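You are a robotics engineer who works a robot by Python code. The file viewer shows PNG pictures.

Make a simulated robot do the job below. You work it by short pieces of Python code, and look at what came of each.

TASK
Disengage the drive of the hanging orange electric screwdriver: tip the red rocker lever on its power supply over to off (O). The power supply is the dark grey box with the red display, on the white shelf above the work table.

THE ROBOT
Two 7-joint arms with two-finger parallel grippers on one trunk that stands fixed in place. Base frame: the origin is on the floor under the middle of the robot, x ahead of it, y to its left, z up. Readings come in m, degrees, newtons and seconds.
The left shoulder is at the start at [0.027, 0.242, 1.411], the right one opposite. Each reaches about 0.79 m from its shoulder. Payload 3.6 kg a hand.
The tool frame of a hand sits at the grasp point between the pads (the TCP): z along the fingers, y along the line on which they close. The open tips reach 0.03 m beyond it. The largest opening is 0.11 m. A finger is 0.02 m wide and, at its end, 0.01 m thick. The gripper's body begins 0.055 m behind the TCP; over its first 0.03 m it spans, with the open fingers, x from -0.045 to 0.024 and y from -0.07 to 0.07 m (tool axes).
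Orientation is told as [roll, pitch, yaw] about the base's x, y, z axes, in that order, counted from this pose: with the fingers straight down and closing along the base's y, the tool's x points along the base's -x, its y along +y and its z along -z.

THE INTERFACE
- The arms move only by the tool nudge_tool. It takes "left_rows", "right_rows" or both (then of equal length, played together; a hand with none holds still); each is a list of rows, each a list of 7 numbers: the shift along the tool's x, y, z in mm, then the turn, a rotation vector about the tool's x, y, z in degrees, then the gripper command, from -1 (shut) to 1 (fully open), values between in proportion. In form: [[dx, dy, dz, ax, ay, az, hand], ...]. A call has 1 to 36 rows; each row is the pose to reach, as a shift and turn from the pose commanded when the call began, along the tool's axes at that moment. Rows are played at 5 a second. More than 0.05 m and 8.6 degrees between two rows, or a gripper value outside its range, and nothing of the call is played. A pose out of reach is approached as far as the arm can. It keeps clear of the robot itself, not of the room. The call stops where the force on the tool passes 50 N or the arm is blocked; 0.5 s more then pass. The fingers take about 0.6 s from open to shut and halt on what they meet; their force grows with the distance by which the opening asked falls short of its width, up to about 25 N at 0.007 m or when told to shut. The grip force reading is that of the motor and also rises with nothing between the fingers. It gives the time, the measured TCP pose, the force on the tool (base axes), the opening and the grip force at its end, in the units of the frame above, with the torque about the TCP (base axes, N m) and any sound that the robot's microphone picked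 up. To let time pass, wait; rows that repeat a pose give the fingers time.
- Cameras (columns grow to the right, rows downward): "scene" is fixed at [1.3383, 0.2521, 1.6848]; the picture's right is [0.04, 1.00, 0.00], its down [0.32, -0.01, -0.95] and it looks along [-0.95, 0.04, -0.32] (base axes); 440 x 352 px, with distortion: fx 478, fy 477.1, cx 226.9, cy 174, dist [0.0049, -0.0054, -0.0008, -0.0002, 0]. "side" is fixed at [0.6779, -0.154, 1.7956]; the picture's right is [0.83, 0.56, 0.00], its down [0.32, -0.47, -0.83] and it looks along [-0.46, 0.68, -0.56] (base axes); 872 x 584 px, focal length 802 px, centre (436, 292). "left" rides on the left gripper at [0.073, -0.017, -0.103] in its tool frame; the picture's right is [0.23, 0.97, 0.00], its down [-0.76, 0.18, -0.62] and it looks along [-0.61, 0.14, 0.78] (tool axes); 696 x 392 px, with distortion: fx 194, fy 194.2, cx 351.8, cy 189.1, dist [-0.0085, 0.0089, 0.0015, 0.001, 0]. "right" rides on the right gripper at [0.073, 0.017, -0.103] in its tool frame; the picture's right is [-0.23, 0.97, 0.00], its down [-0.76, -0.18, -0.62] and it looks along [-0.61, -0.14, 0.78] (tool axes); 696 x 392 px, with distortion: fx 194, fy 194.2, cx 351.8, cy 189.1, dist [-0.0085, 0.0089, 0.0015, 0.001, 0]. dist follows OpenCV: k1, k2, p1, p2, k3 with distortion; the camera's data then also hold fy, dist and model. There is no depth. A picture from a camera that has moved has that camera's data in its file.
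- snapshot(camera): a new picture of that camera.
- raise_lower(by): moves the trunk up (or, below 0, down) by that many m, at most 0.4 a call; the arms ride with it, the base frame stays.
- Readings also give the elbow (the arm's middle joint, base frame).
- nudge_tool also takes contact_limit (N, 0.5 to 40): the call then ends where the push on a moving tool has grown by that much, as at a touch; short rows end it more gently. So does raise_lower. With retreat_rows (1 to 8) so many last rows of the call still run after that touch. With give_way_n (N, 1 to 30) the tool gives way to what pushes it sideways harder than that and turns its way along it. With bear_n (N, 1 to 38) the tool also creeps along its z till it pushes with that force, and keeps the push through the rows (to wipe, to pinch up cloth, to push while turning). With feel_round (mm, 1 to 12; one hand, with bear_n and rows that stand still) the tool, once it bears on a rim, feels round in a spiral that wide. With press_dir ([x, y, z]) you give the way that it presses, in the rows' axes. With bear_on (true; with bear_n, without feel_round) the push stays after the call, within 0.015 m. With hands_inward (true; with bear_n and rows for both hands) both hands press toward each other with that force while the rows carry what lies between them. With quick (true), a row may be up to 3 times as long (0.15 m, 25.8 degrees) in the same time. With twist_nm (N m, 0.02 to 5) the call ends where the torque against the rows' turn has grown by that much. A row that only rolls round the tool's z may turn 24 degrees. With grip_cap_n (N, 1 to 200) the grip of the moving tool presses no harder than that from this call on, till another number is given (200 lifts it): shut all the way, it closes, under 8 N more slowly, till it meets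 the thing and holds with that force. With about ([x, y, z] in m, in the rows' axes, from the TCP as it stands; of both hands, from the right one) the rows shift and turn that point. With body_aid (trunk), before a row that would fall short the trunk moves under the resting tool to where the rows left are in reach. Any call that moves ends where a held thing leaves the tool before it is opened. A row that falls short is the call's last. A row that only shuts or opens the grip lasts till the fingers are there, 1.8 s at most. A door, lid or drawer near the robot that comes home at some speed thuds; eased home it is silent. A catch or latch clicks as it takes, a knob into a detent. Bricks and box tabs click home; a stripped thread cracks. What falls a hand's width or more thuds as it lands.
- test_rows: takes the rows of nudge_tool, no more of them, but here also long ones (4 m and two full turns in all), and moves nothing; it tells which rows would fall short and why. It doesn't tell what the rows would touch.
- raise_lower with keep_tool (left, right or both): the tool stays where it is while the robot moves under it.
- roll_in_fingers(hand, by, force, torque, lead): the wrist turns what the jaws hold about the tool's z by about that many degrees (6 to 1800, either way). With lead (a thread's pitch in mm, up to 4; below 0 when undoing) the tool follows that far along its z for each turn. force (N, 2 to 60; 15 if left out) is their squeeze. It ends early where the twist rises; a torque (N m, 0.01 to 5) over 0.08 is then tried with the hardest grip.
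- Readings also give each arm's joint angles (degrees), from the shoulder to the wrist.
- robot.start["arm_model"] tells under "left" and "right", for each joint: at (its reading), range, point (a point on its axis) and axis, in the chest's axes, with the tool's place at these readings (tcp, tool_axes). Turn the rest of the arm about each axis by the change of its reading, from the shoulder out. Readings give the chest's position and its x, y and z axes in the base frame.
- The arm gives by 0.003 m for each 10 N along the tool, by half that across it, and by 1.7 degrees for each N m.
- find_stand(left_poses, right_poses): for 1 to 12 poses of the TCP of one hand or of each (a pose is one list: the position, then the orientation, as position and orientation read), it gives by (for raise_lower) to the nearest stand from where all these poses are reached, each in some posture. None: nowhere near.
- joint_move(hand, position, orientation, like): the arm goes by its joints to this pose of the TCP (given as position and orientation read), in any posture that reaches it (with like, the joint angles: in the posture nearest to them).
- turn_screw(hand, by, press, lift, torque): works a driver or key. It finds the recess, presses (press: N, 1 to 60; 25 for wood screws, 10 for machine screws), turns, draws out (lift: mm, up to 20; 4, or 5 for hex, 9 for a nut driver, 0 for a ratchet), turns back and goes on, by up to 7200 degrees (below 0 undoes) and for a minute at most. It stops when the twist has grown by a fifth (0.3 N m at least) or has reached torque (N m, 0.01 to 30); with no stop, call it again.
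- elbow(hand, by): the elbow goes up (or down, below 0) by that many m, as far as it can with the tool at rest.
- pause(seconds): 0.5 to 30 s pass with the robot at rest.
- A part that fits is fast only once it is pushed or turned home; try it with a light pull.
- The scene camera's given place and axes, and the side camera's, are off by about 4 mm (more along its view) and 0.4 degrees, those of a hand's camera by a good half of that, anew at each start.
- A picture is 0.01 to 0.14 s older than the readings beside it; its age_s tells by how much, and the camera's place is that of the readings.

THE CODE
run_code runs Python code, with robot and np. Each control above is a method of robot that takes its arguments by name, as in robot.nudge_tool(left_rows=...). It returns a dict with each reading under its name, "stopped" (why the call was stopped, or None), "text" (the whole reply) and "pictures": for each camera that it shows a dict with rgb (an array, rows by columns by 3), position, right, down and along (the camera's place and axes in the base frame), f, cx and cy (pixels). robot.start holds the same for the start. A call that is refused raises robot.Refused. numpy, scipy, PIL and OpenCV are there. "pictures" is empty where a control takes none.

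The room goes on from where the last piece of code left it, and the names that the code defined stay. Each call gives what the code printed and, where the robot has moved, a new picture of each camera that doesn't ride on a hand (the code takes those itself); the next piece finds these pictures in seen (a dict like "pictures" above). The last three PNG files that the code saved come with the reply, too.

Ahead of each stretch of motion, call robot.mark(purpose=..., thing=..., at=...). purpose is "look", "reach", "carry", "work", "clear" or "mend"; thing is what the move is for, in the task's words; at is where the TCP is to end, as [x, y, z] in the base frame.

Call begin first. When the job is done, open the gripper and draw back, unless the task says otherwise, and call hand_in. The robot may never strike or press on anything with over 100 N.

Request:
begin()

```text
The code runs in /workdir/runs/start0.
time: 0.0
left_position: [0.1395, 0.5799, 1.4533]
left_orientation: [0.0, 0.0, 0.1]
left_contact_force: [0.1, 0.2, 0.5]
left_torque: [-0.02, 0.01, -0.03]
left_width: 0.1099
left_gripper_force: 0.1
left_joint angles: [131.4, 8.4, 70.8, 101.6, 12.3, 111.9, 25.8]
left_elbow: [0.2558, 0.315, 1.6176]
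right_position: [0.4053, 0.0718, 1.4184]
right_orientation: [-0.1, 0.1, 0.0]
right_contact_force: [0.1, 0.4, 0.1]
right_torque: [0.03, -0.01, 0.0]
right_width: 0.1098
right_gripper_force: 0.1
right_joint angles: [122.6, -3.4, -95.6, 68.8, -96.8, 116.2, -146.8]
right_elbow: [0.2911, -0.1942, 1.5715]
trunk travel left (down, up): [-0.525, 0.238]
chest position: [0.0081, 0.0003, 1.4115]
chest axes: [[0.9998, 0.0, -0.0209], [0.0, 1.0, -0.0002], [0.0209, 0.0002, 0.9998]]
at 0 s; pictures: scene, side
```

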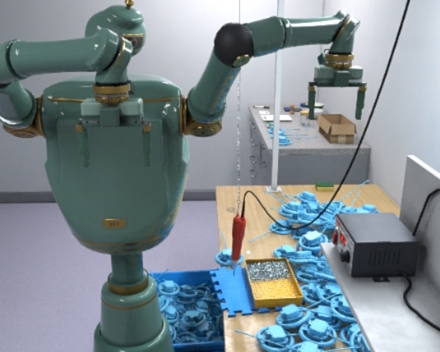

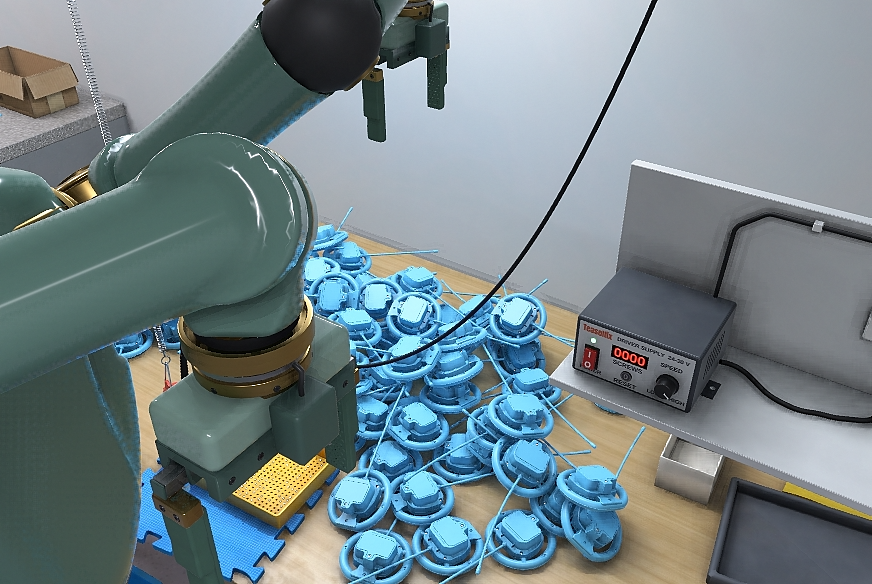

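```python
from PIL import Image
import cv2
print(robot.start.keys())
P=robot.start['pictures']
for k,v in P.items():
    print(k,{a:b for a,b in v.items() if a!='rgb'})
im=Image.fromarray(P['side']['rgb']).crop((540,260,760,430)).resize((1320,1020),Image.BICUBIC); im.save('a.png')
im=Image.fromarray(P['scene']['rgb']).crop((300,180,440,310)).resize((1120,1040),Image.BICUBIC); im.save('b.png')
l=robot.snapshot(camera='left'); r=robot.snapshot(camera='right')
print(l.keys())
Image.fromarray(np.vstack([l['pictures']['left']['rgb'],r['pictures']['right']['rgb']])).resize((1392,1568),Image.BICUBIC).save('c.png')
print(robot.start['arm_model'])
```

```text
dict_keys(['stopped', 'text', 'time', 'left_position', 'left_orientation', 'left_contact_force', 'left_torque', 'left_width', 'left_gripper_force', 'left_joint angles', 'left_elbow', 'right_position', 'right_orientation', 'right_contact_force', 'right_torque', 'right_width', 'right_gripper_force', 'right_joint angles', 'right_elbow', 'trunk travel left (down, up)', 'chest position', 'chest axes', 'pictures', 'arm_model'])
scene {'position': array([1.3383, 0.2521, 1.6848]), 'right': array([0.0408, 0.9992, 0.    ]), 'down': array([ 0.3181, -0.013 , -0.948 ]), 'along': array([-0.9472,  0.0387, -0.3184]), 'f': 478.0, 'cx': 226.9, 'cy': 174.0, 'fy': 477.1, 'dist': array([ 0.0049, -0.0054, -0.0008, -0.0002,  0.    ]), 'model': 'radial', 'age_s': 0.094}
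right {'position': array([0.3321, 0.0885, 1.5224]), 'right': array([ 0.2272,  0.9738, -0.002 ]), 'down': array([ 0.7625, -0.1767,  0.6223]), 'along': array([ 0.6057, -0.1429, -0.7828]), 'f': 194.0, 'cx': 351.8, 'cy': 189.1, 'fy': 194.2, 'dist': array([-0.0085,  0.0089,  0.0015,  0.001 ,  0.    ]), 'model': 'radial', 'age_s': 0.084}
left {'position': array([0.0675, 0.5625, 1.5566]), 'right': array([-2.268e-01,  9.740e-01, -6.000e-04]), 'down': array([0.7615, 0.1778, 0.6233]), 'along': array([ 0.6072,  0.1409, -0.782 ]), 'f': 194.0, 'cx': 351.8, 'cy': 189.1, 'fy': 194.2, 'dist': array([-0.0085,  0.0089,  0.0015,  0.001 ,  0.    ]), 'model': 'radial', 'age_s': 0.067}
side {'position': array([ 0.6779, -0.154 ,  1.7956]), 'right': array([0.8274, 0.5616, 0.    ]), 'down': array([ 0.3168, -0.4667, -0.8257]), 'along': array([-0.4637,  0.6832, -0.5641]), 'f': 802.3, 'cx': 436.0, 'cy': 292.0, 'age_s': 0.066}
dict_keys(['stopped', 'text', 'taken', 'pictures'])
{'left': {'at': [131.43, 8.45, 70.78, 101.62, 12.29, 111.9, 25.82], 'range': [[-66.0, 170.0], [-23.0, 147.0], [-147.0, 147.0], [2.0, 144.0], [-164.0, 164.0], [-164.0, 164.0], [-172.0, 172.0]], 'point': [[0.0195, 0.1734, 0.0003], [0.0195, 0.2414, 0.0003], [0.0889, 0.2551, 0.0616], [0.2414, 0.3144, 0.2091], [0.2179, 0.4057, 0.2306], [0.1269, 0.5791, 0.2345], [0.1281, 0.5791, 0.1796]], 'axis': [[0.0, -1.0, -0.0002], [-0.662, -0.0002, 0.7495], [-0.7414, -0.1468, -0.6548], [-0.5888, -0.3258, 0.7397], [0.4646, -0.8853, -0.0201], [-0.3877, -0.7796, 0.4918], [-0.0211, -0.0004, 0.9998]], 'slides': [False, False, False, False, False, False, False], 'tcp': [0.1309, 0.5791, 0.0446], 'tool_axes': [[-0.9998, 0.0001, -0.0211], [0.0001, 1.0, 0.0004], [0.0211, 0.0004, -0.9998]]}, 'right': {'at': [122.58, -3.44, -95.62, 68.82, -96.85, 116.18,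 -146.76], 'range': [[-66.0, 170.0], [-23.0, 147.0], [-147.0, 147.0], [2.0, 144.0], [-164.0, 164.0], [-164.0, 164.0], [-172.0, 172.0]], 'point': [[0.0195, -0.174, 0.0002], [0.0195, -0.242, 0.0002], [0.0982, -0.2364, 0.0505], [0.2819, -0.1944, 0.1647], [0.333, -0.1158, 0.1886], [0.3929, 0.0698, 0.2057], [0.394, 0.0699, 0.1507]], 'axis': [[0.0, -1.0, -0.0002], [0.5388, 0.0002, -0.8424], [0.8409, 0.0599, 0.5378], [-0.5412, 0.0975, 0.8352], [0.3061, 0.948, 0.0876], [-0.4644, 0.7246, -0.5091], [0.0203, 0.0008, -0.9998]], 'slides': [False, False, False, False, False, False, False], 'tcp': [0.3968, 0.07, 0.0158], 'tool_axes': [[-0.9998, 0.0, -0.0203], [0.0, 1.0, 0.0008], [0.0203, 0.0008, -0.9998]]}}
at 0 s; pictures: a.png, b.png, c.png
```

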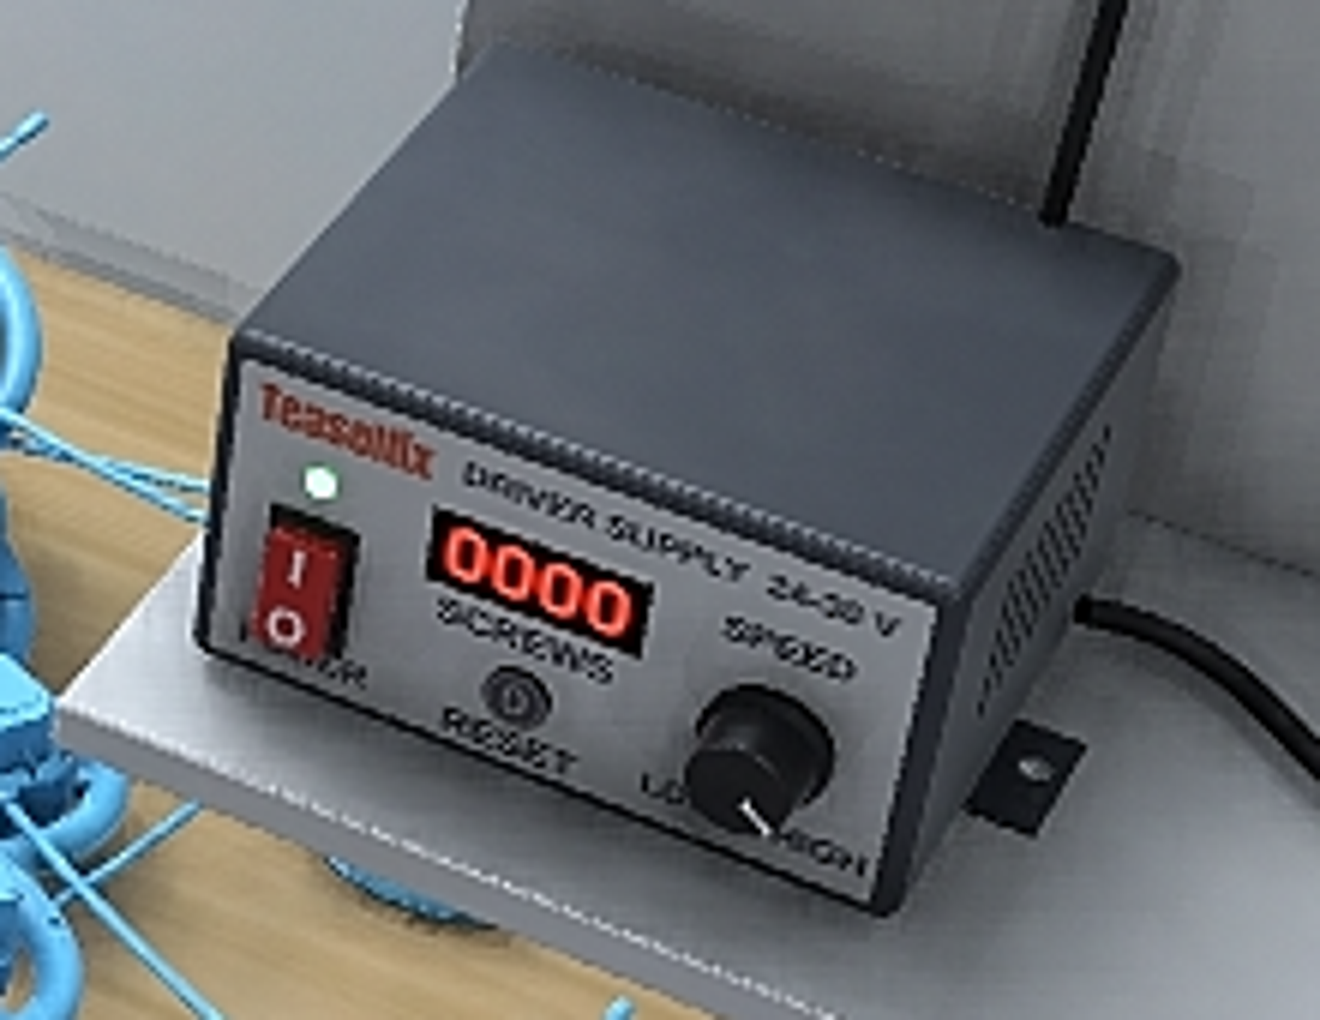

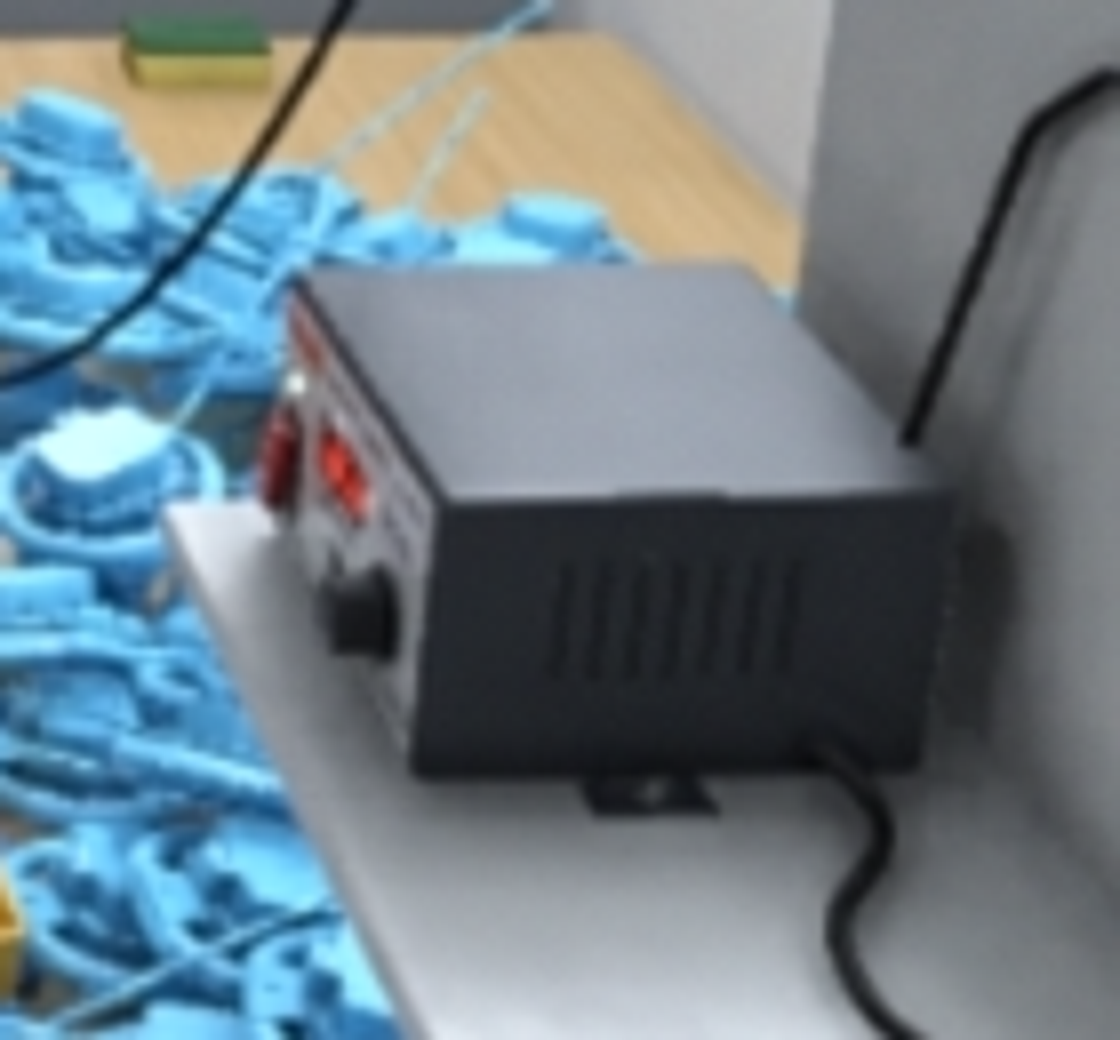

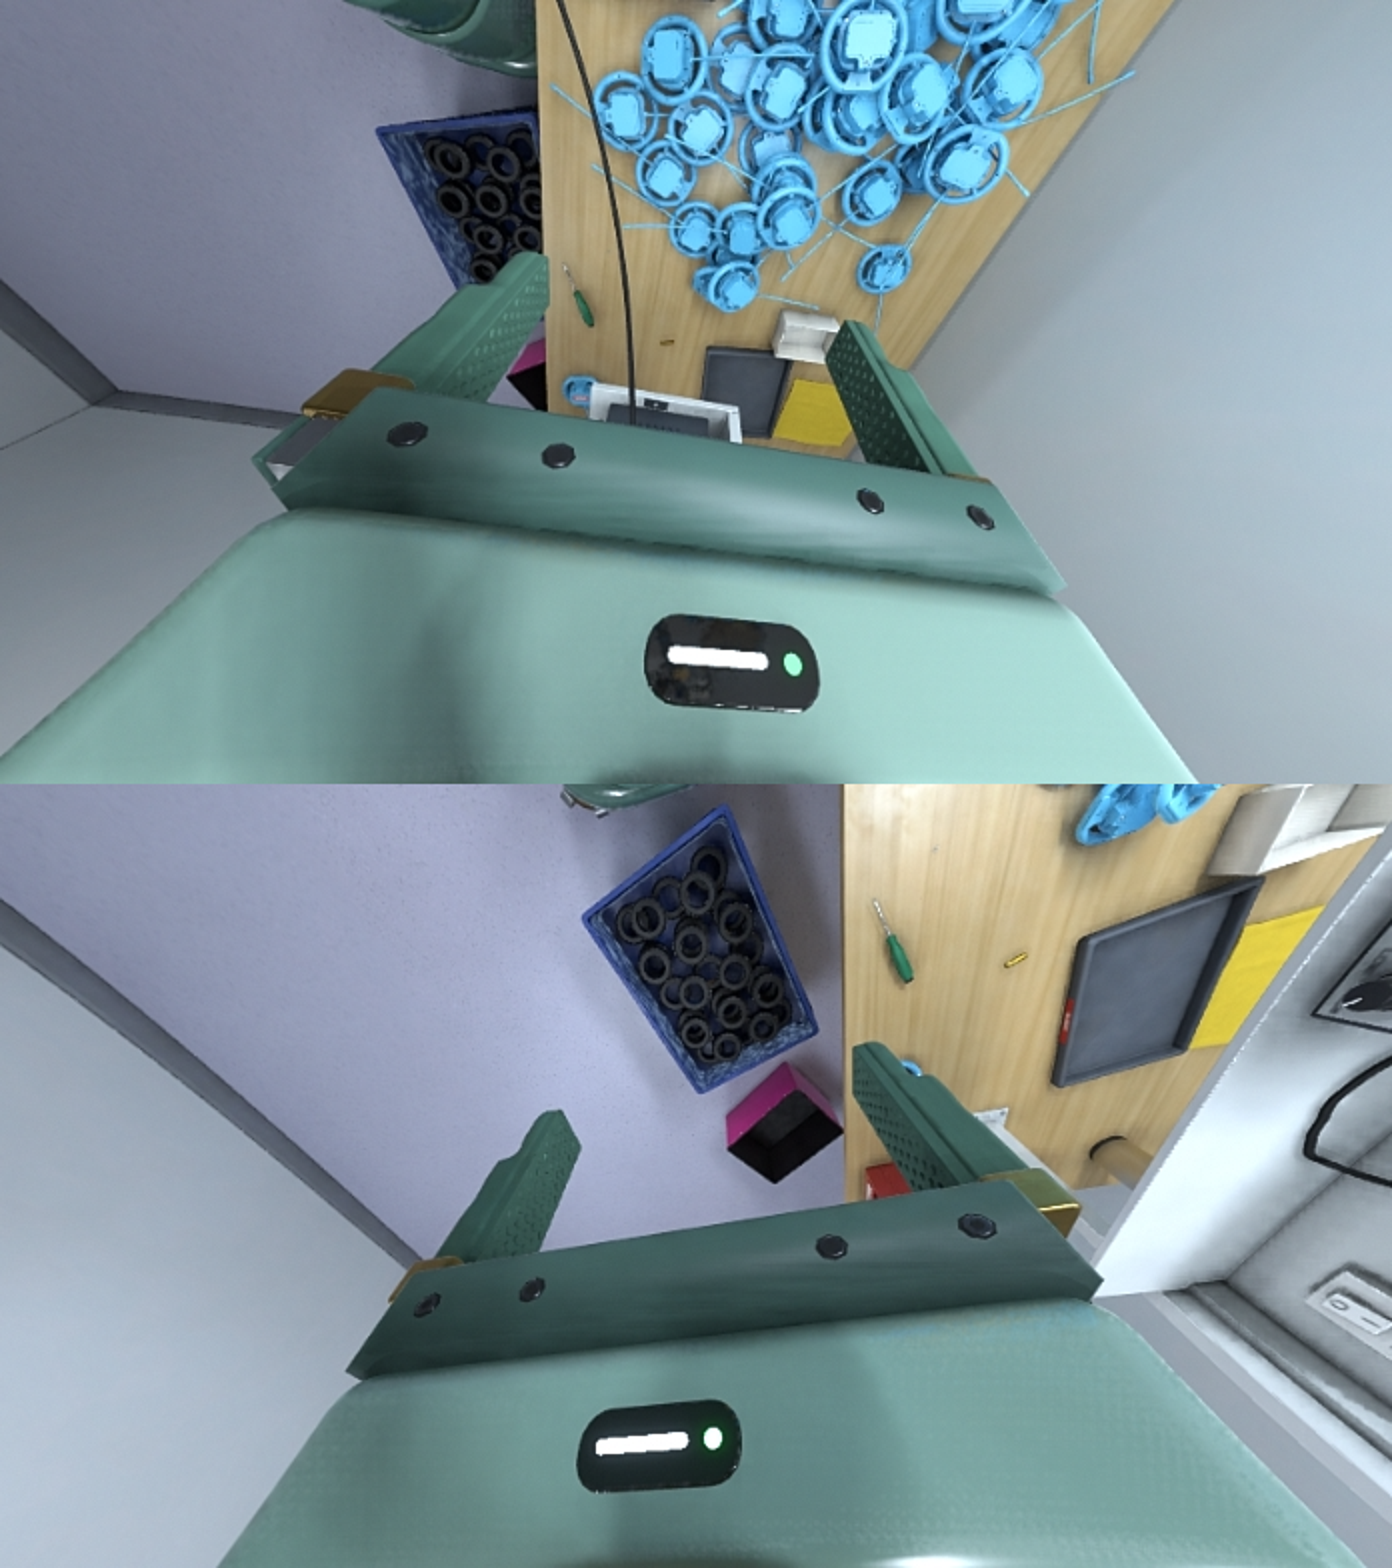

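```python
def ray(c,u,v):
    K=np.array([[c['f'],0,c['cx']],[0,c.get('fy',c['f']),c['cy']],[0,0,1.]])
    d=np.array(c.get('dist',np.zeros(5)),float)
    x,y=cv2.undistortPoints(np.array([[[u,v]]],float),K,d)[0,0]
    r=np.array(c['right'])*x+np.array(c['down'])*y+np.array(c['along'])
    return np.array(c['position']),r/np.linalg.norm(r)
def proj(c,p):
    K=np.array([[c['f'],0,c['cx']],[0,c.get('fy',c['f']),c['cy']],[0,0,1.]])
    d=np.array(c.get('dist',np.zeros(5)),float)
    R=np.array([c['right'],c['down'],c['along']])
    q=(np.atleast_2d(p)-c['position'])@R.T
    return cv2.projectPoints(q,np.zeros(3),np.zeros(3),K,d)[0][:,0]
def tri(rs):
    A=np.zeros((3,3));b=np.zeros(3)
    for o,d in rs:
        M=np.eye(3)-np.outer(d,d);A+=M;b+=M@o
    p=np.linalg.solve(A,b)
    return p,[np.linalg.norm(np.cross(p-o,d)) for o,d in rs]
S=lambda x,y:ray(P['side'],540+x/6-.5,260+y/6-.5)
C=lambda x,y:ray(P['scene'],300+x/8-.5,180+y/8-.5)
np.set_printoptions(precision=4,suppress=True)
pts={'ftl':((238,335),(298,272)),'ftr':((958,592),(440,500)),'fbr':((888,915),(412,775)),'btr':((1180,258),(955,492)),'btl':((497,40),(745,262)),
'led':((320,482),(296,384)),'rock':((292,595),(277,460)),'disp':((538,582),(342,470)),'shelf':((58,705),(165,508)),'knob':((738,785),(335,620)),'screw':((1033,768),(652,792))}
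W={}
for k,(a,b) in pts.items():
    p,e=tri([S(*a),C(*b)]);W[k]=p;print(k,p,np.array(e))
Image.fromarray(P['scene']['rgb']).resize((1320,1056),Image.BICUBIC).save('a.png')
Image.fromarray(P['side']['rgb']).crop((570,330,615,385)).resize((900,1100),Image.BICUBIC).save('b.png')
```

```text
ftl [0.4075 0.5245 1.2785] [0.001 0.001]
ftr [0.5421 0.5233 1.2793] [0.0002 0.0002]
fbr [0.5434 0.5223 1.2068] [0.0002 0.0002]
btr [0.5427 0.6451 1.2786] [0.0007 0.0007]
btl [0.4059 0.6461 1.2783] [0.0014 0.0014]
led [0.4284 0.5204 1.2558] [0.0006 0.0006]
rock [0.4274 0.5168 1.2324] [0.0016 0.0016]
disp [0.4712 0.5212 1.2515] [0.0009 0.0009]
shelf [0.3916 0.4973 1.2013] [0.0007 0.0007]
knob [0.5162 0.5089 1.234 ] [0.0004 0.0004]
screw [0.5515 0.5777 1.2055] [0.0004 0.0004]
at 0 s; pictures: a.png, b.png
```

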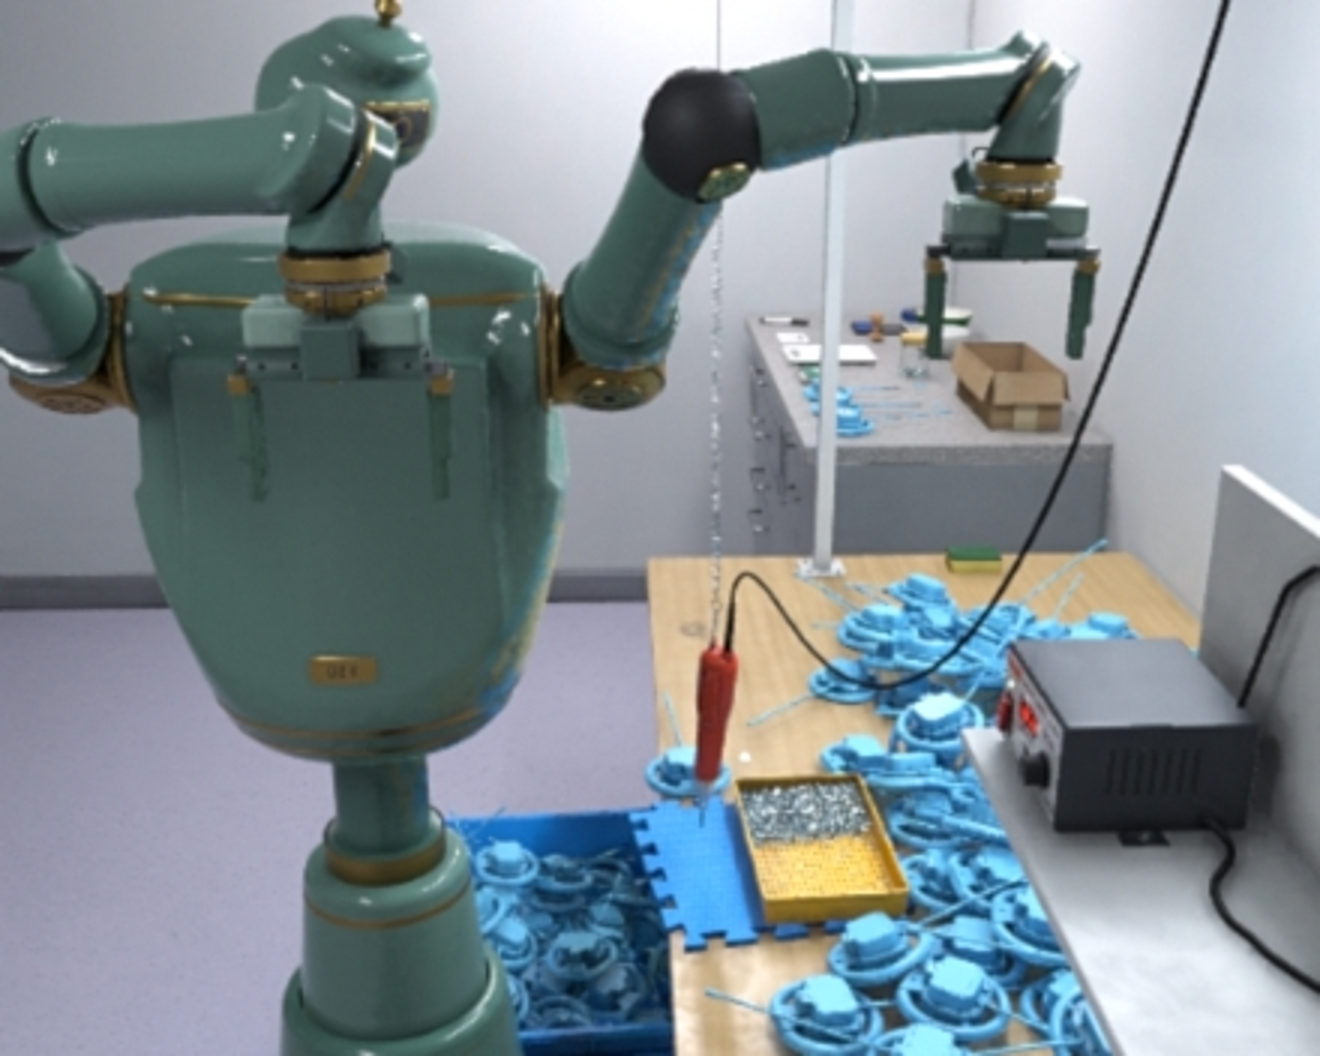

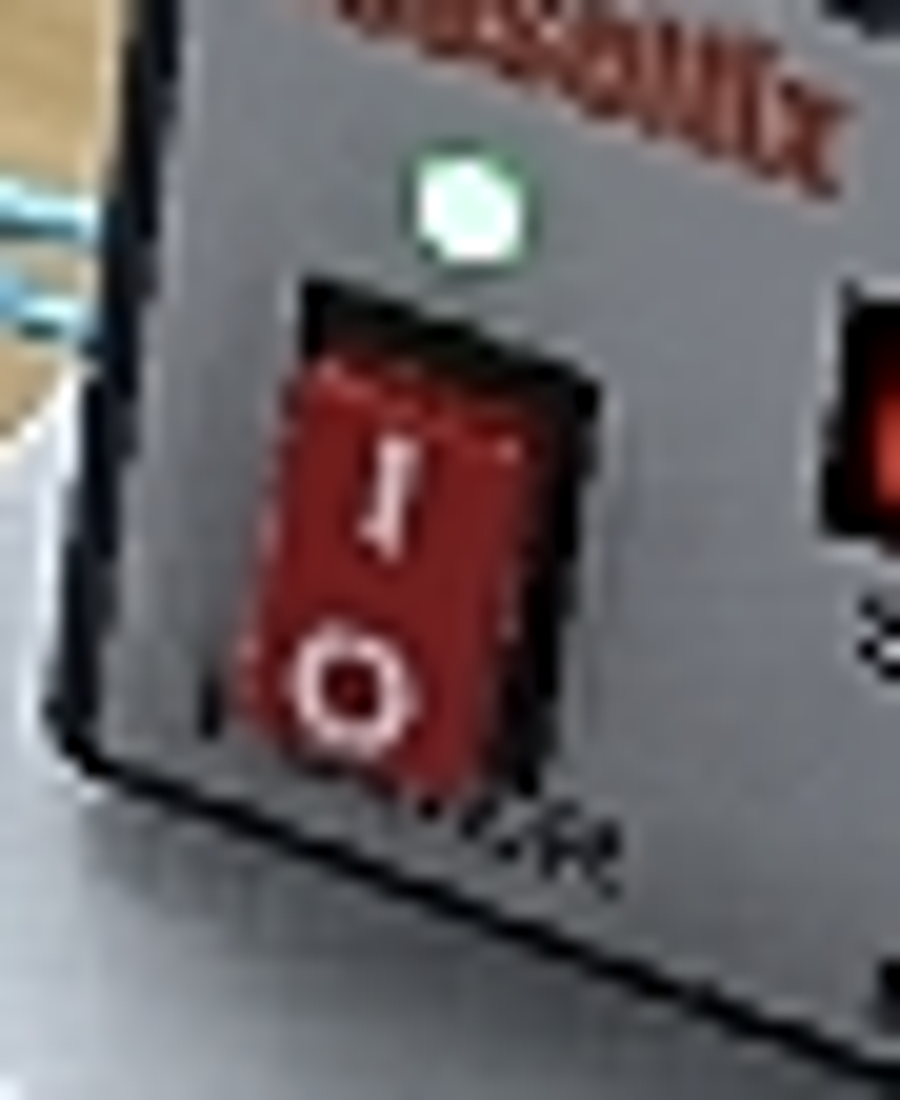

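```python
sc=np.array([(1225,0),(1195,100),(1163,200),(1128,300),(1088,400),(1045,500),(1020,555),(990,610),(960,648),(925,675),(885,687),(850,680),(810,650),(780,608),(750,575),(735,590),(728,645)])/3-.5+1/6
sd=np.array([(655,0),(628,62),(600,120),(570,180),(540,230),(510,270),(475,308),(440,337),(400,358),(360,367)],float)
def dens(a,n=40):
    return np.vstack([np.linspace(a[i],a[i+1],n,endpoint=False) for i in range(len(a)-1)])
scd=dens(sc); rs=[ray(P['scene'],*q) for q in scd]
cable=[]
for q in sd:
    r1=ray(P['side'],*q)
    res=[tri([r1,r2]) for r2 in rs]
    i=np.argmin([e[0] for p,e in res]); print(q,scd[i],res[i][0],res[i][1][0]); cable.append(res[i][0])
# chain
for q in [(75,0),(107,140),(165,375)]:
    r1=ray(P['side'],*q)
    res=[tri([r1,ray(P['scene'],239.3-(v/215)*1.0,v)]) for v in np.arange(0,230,1.)]
    i=np.argmin([e[0] for p,e in res]); print('chain',q,i,res[i][0],res[i][1][0])
# back panel corner
print(tri([ray(P['side'],633,162),ray(P['scene'],1225/3,468/3)]))
# rocker details: intersect with plane y
def onY(r,y): o,d=r; return o+d*(y-o[1])/d[1]
Z=lambda x,y:ray(P['side'],570+x/20-.5,330+y/20-.5)
for n,q,y in [('led',(468,208),.5215),('bz tl',(300,280),.521),('bz tr',(603,385),.521),('bz br',(545,790),.521),('I',(390,495),.517),('O',(350,690),.5145),('bl',(235,725),.5135),('br',(455,805),.5135),('tl',(300,375),.518),('tr',(530,445),.518)]:
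    print(n,onY(Z(*q),y))
print(robot.nudge_tool.__doc__)
```

```text
[655.   0.] [388.9333  61.3333] [0.4129 0.601  1.5978] 5.183796127775552e-05
[628.  62.] [378.5833  91.3333] [0.3982 0.5922 1.5385] 0.00033901236806923744
[600. 120.] [368.     118.8333] [0.3808 0.582  1.4787] 0.00031575564531286865
[570. 180.] [355.8833 148.    ] [0.3606 0.5687 1.4109] 0.0003972505650045913
[540. 230.] [344.875  173.2083] [0.3359 0.5572 1.3462] 0.0001739640907112723
[510. 270.] [335.1667 192.9167] [0.3066 0.547  1.2879] 7.310902319764372e-05
[475. 308.] [323.6667 210.6   ] [0.2695 0.5325 1.2275] 0.00020281218449921655
[440. 337.] [310.9167 222.4167] [0.2321 0.5117 1.1796] 9.093551226074498e-05
[400. 358.] [248.1667 192.8333] [0.296  0.3444 1.2872] 1.5158507291426935e-05
[360. 367.] [244.4917 197.7083] [0.2462 0.3399 1.2555] 6.179523252319182e-05
chain (75, 0) 53 [-0.1177  0.3479  1.5745] 0.0006510809742581571
chain (107, 140) 105 [-0.123   0.3484  1.4175] 0.00022249319488752022
chain (165, 375) 211 [-0.1251  0.3495  1.062 ] 0.0005575420992089627
(array([0.3907, 0.6718, 1.4001]), [np.float64(0.0007663804648755706), np.float64(0.0007663804648756013)])
led [0.4281 0.5215 1.2541]
bz tl [0.4192 0.521  1.2455]
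bz tr [0.4374 0.521  1.2461]
bz br [0.4374 0.521  1.2173]
I [0.4276 0.517  1.2366]
O [0.4277 0.5145 1.2245]
bl [0.4217 0.5135 1.2198]
br [0.4351 0.5135 1.2203]
tl [0.4211 0.518  1.2416]
tr [0.4348 0.518  1.2428]
None
at 0 s; pictures: none, as the robot has not moved
```

```python
from scipy.spatial.transform import Rotation as Rot
R0=np.array([[-1,0,0],[0,1,0],[0,0,-1.]])
def Rof(o): return Rot.from_euler('xyz',o,degrees=True).as_matrix()@R0
def oof(R): return Rot.from_matrix(R@R0.T).as_euler('xyz',degrees=True)
def crop(c,box,s,pts=None,col=(255,255,0)):
    im=np.array(Image.fromarray(c['rgb']).crop(box).resize(((box[2]-box[0])*s,(box[3]-box[1])*s),Image.BICUBIC))
    if pts is not None:
        for q in proj(c,np.array(pts)):
            cv2.circle(im,(int((q[0]+.5-box[0])*s),int((q[1]+.5-box[1])*s)),3,col,-1)
    return im
st=robot.start
def tips(p,R,w):
    return [np.array(p)+R@np.array([sx*.01,sy*(w/2+t),.03]) for sx in(-1,1) for sy in(-1,1) for t in(0,.01)]
tl=tips(st['left_position'],Rof(st['left_orientation']),.11)
tr=tips(st['right_position'],Rof(st['right_orientation']),.11)
Image.fromarray(crop(P['side'],(345,20,465,155),9,tl)).save('a.png')
Image.fromarray(crop(l['pictures']['left'],(170,100,520,260),4,tl)).save('b.png')
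Image.fromarray(crop(P['scene'],(65,105,165,180),12,tr)).save('c.png')
```

```text
at 0 s; pictures: a.png, b.png, c.png
```

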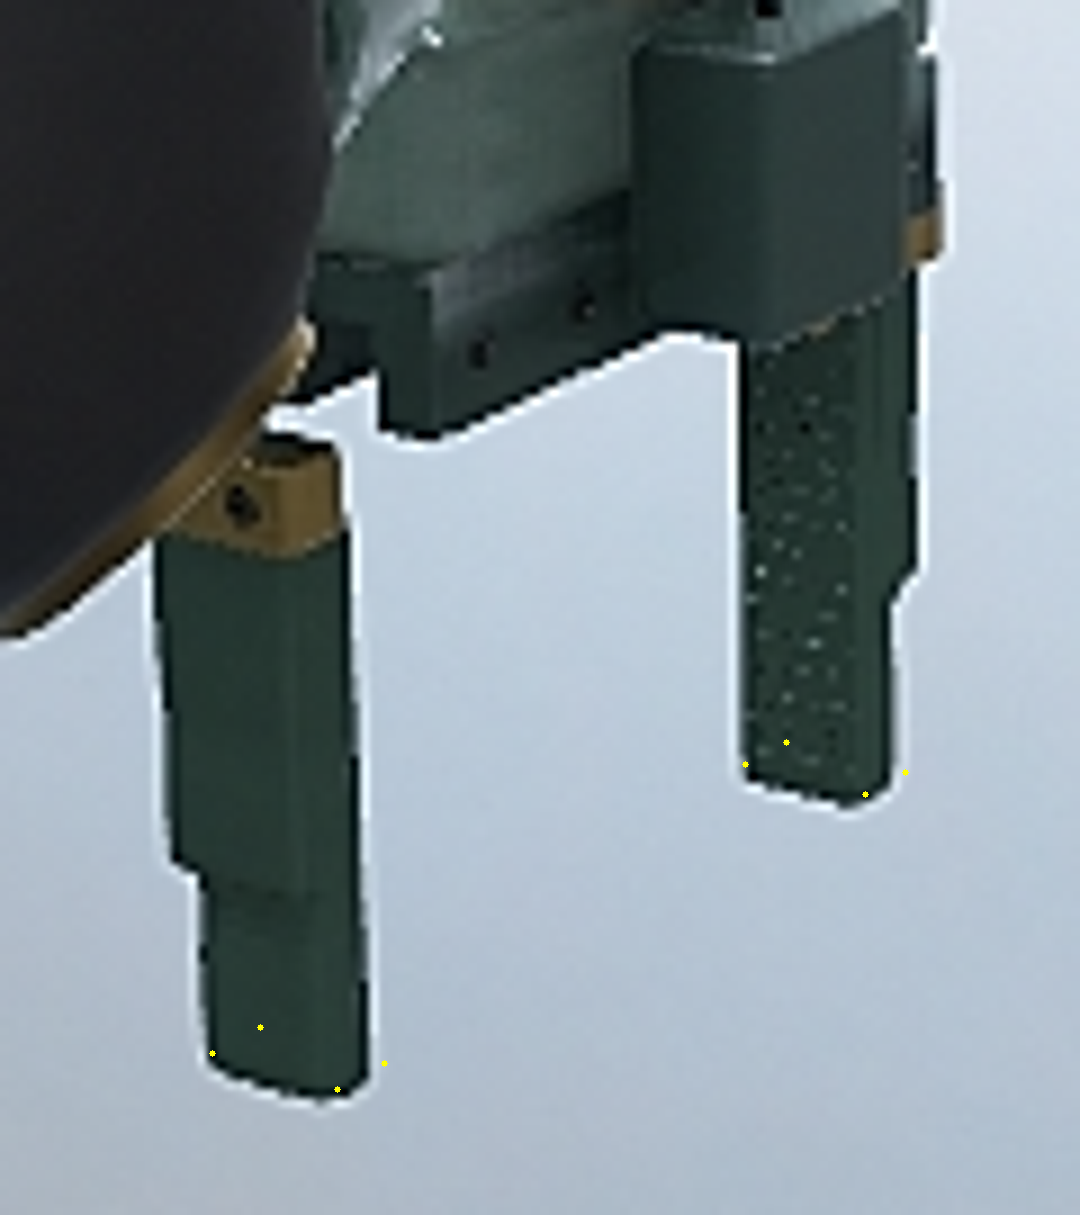

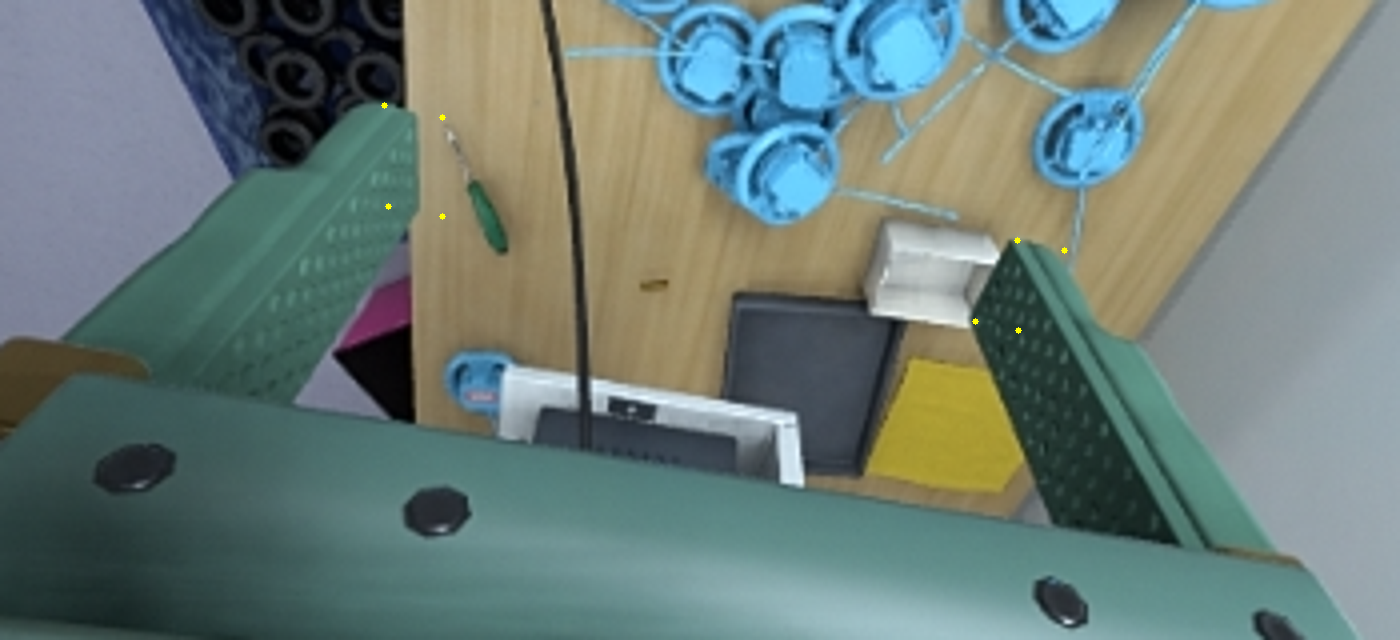

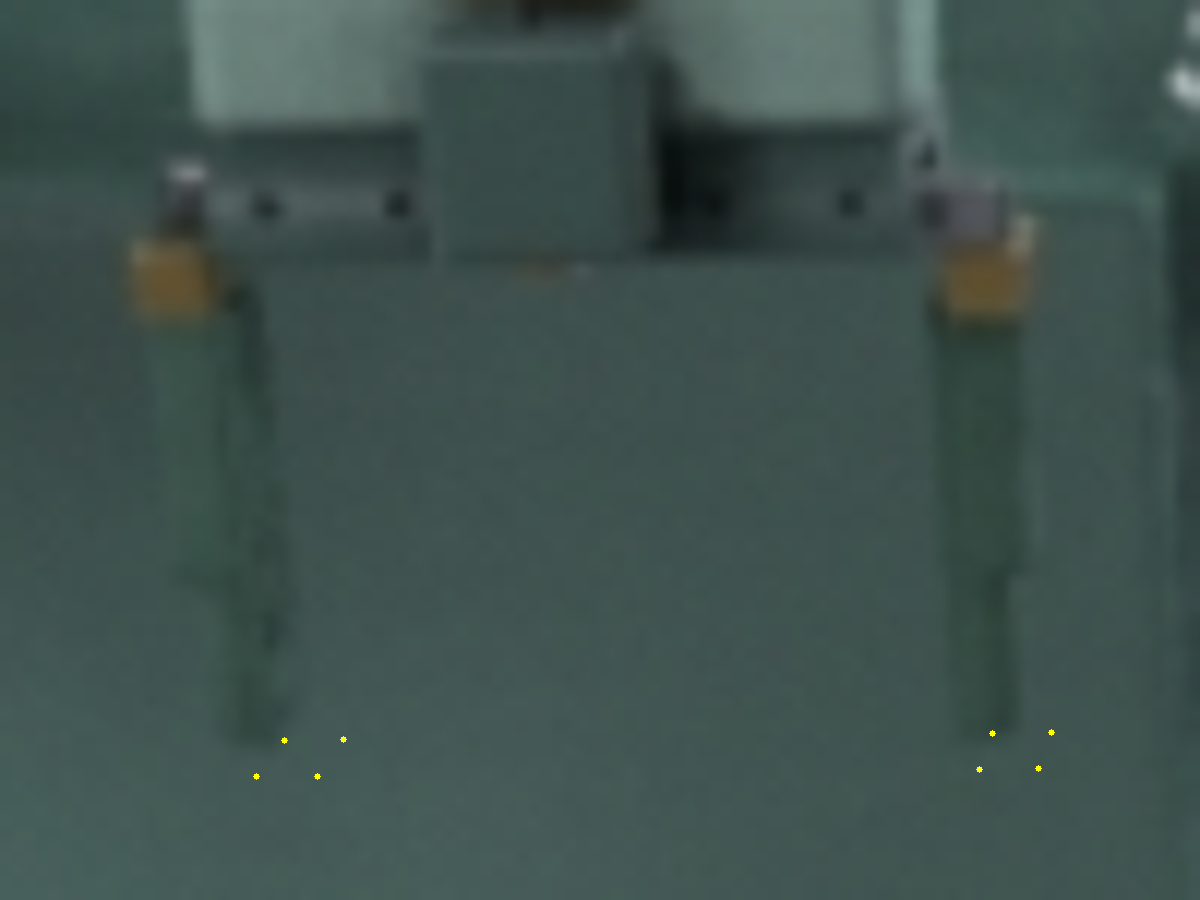

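```python
from scipy.spatial.transform import Slerp
def rows_from(p0,Rc,poses,grips):
    out=[]
    for (p,R),g in zip(poses,grips):
        d=Rc.T@(np.array(p)-p0)*1000
        rv=Rot.from_matrix(Rc.T@R).as_rotvec(degrees=True)
        out.append([*map(float,d),*map(float,rv),float(g)])
    return out
a=np.radians(45)
zt=np.array([0,np.cos(a),-np.sin(a)]); xt=np.array([0,-np.sin(a),-np.cos(a)]); Rg=np.column_stack([xt,np.cross(zt,xt),zt])
p0=np.array(st['left_position']); Rs=Rof(st['left_orientation'])
pg=np.array([0.4277,0.440,1.243])
c1=np.array([0.19,0.42,1.45]); c2=np.array([0.40,0.37,1.33])
N=22
sl=Slerp([0,1],Rot.from_matrix([Rs,Rg]))
poses=[];gr=[]
for i in range(1,N+1):
    u=i/N; t=0.5*u+0.5*(3*u*u-2*u**3)
    p=(1-t)**3*p0+3*(1-t)**2*t*c1+3*(1-t)*t*t*c2+t**3*pg
    poses.append((p,sl(t).as_matrix())); gr.append(max(-1,1-2*i/8))
rows=rows_from(p0,Rs,poses,gr)
cab=dens(np.array([[.43,.61,1.7]]+cable[:8]+[[.15,.48,1.11],[.05,.43,1.09],[-.1,.36,1.15]]),10)
loc=np.array([[x,y,z] for x in(-.01,.01) for y in(-.065,0,.065) for z in(.03,0)]+[[x,y,z] for x in(-.045,.03) for y in(-.075,0,.075) for z in(-.055,-.11)]+[[.09,-.017,-.1],[0,0,-.19]])
for p,R in poses:
    w=p+loc@R.T
    print(p,round(np.min(np.linalg.norm(w[:,None]-cab[None],axis=2)),3),p-R[:,2]*.19)
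print(oof(Rg),np.linalg.norm(np.diff(np.array(rows)[:,:3],axis=0),axis=1).max(),np.linalg.norm(np.diff(np.array(rows)[:,3:6],axis=0),axis=1).max())
ext=rows+rows_from(p0,Rs,[(pg+[0,.06,-.005],Rg)],[-1])
print(robot.test_rows(left_rows=ext)['text'])
```

```text
[0.1437 0.5678 1.4528] 0.194 [0.1408 0.5647 1.6428]
[0.1496 0.5536 1.4516] 0.19 [0.1433 0.5467 1.6414]
[0.1576 0.5379 1.4494] 0.183 [0.1475 0.5263 1.6388]
[0.1677 0.5214 1.446 ] 0.174 [0.1537 0.5043 1.6347]
[0.1801 0.5045 1.4411] 0.164 [0.1623 0.4812 1.6288]
[0.1948 0.4879 1.4347] 0.154 [0.1733 0.4576 1.621 ]
[0.2115 0.472  1.4266] 0.144 [0.1868 0.4341 1.6111]
[0.2301 0.4573 1.4169] 0.135 [0.2027 0.4114 1.5992]
[0.25   0.4442 1.4057] 0.126 [0.2206 0.3898 1.5853]
[0.2709 0.4329 1.3932] 0.114 [0.2403 0.3699 1.5698]
[0.2922 0.4237 1.3795] 0.103 [0.2611 0.352  1.5527]
[0.3132 0.4168 1.3651] 0.095 [0.2825 0.3365 1.5346]
[0.3334 0.4121 1.3502] 0.091 [0.304  0.3235 1.5157]
[0.3523 0.4096 1.3351] 0.089 [0.325  0.3132 1.4965]
[0.3694 0.4092 1.3202] 0.09 [0.3448 0.3055 1.4775]
[0.3845 0.4107 1.3058] 0.093 [0.363  0.3004 1.459 ]
[0.3972 0.4139 1.2921] 0.096 [0.3794 0.2976 1.4414]
[0.4075 0.4182 1.2795] 0.1 [0.3935 0.2969 1.4251]
[0.4154 0.4235 1.2682] 0.103 [0.4053 0.2978 1.4103]
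[0.4212 0.4292 1.2582] 0.105 [0.4149 0.2999 1.3973]
[0.4252 0.4348 1.2498] 0.106 [0.4223 0.3027 1.3863]
[0.4277 0.44   1.243 ] 0.107 [0.4277 0.3056 1.3774]
[  0. -45.  90.] 26.854632122894117 5.577968482664029
every row is in reach
at 0 s; pictures: scene, side
```

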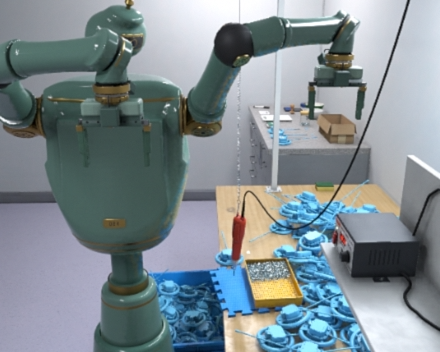

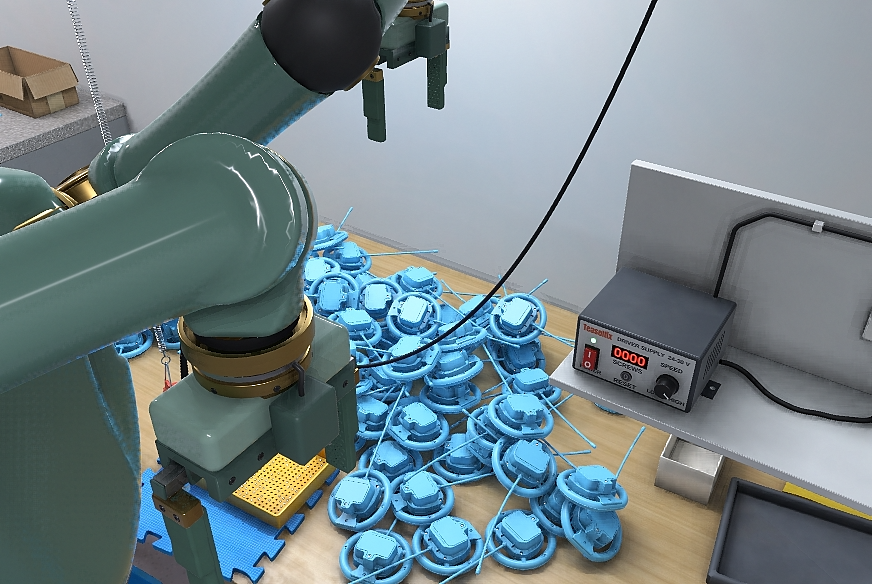

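```python
robot.mark(purpose="reach",thing="red rocker lever on the power supply",at=[float(v) for v in pg])
r1=robot.nudge_tool(left_rows=rows)
print(r1['text'])
h1=robot.snapshot(camera='left')['pictures']['left']
print({k:v for k,v in h1.items() if k!='rgb'})
O=np.array([0.4277,0.5145,1.2245])
Image.fromarray(crop(h1,(0,0,696,392),2,[O,W['led']])).save('a.png')
q=proj(h1,O)[0].astype(int); box=(q[0]-70,q[1]-50,q[0]+70,q[1]+60); print(box)
Image.fromarray(crop(h1,box,9,[O,W['led']])).save('b.png')
```

```text
time: 5.4
left_position: [0.4275, 0.4388, 1.2428]
left_orientation: [-0.2, -45.2, 90.2]
left_contact_force: [-1.1, 0.3, 0.3]
left_torque: [0.02, -0.02, -0.01]
left_width: 0.0
left_gripper_force: 18.2
left_joint angles: [36.2, 0.4, 11.1, 106.8, 57.9, 152.9, 157.4]
left_elbow: [0.2299, 0.2501, 1.1721]
right_position: [0.4055, 0.0717, 1.4188]
right_orientation: [-0.1, 0.1, 0.0]
right_contact_force: [-0.9, 0.2, 0.3]
right_torque: [-0.02, -0.02, 0.0]
right_width: 0.1098
right_gripper_force: 0.2
right_joint angles: [122.7, -3.5, -95.7, 68.7, -96.8, 116.3, -146.9]
right_elbow: [0.2947, -0.1924, 1.5728]
left joints allow a turn about the tool's z of: [170.0, -20.0]
trunk travel left (down, up): [-0.525, 0.238]
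chest position: [0.0083, 0.0002, 1.4112]
chest axes: [[0.9998, 0.0, -0.0211], [0.0, 1.0, -0.0002], [0.0211, 0.0002, 0.9998]]
{'position': array([0.4436, 0.3157, 1.2637]), 'right': array([-0.9733, -0.1612, -0.1633]), 'down': array([-0.18  ,  0.0954,  0.979 ]), 'along': array([-0.1422,  0.9823, -0.1219]), 'f': 194.0, 'cx': 351.8, 'cy': 189.1, 'fy': 194.2, 'dist': array([-0.0085,  0.0089,  0.0015,  0.001 ,  0.    ]), 'model': 'radial', 'age_s': 0.093}
(np.int64(272), np.int64(123), np.int64(412), np.int64(233))
at 5 s; pictures: scene, side, a.png, b.png
```

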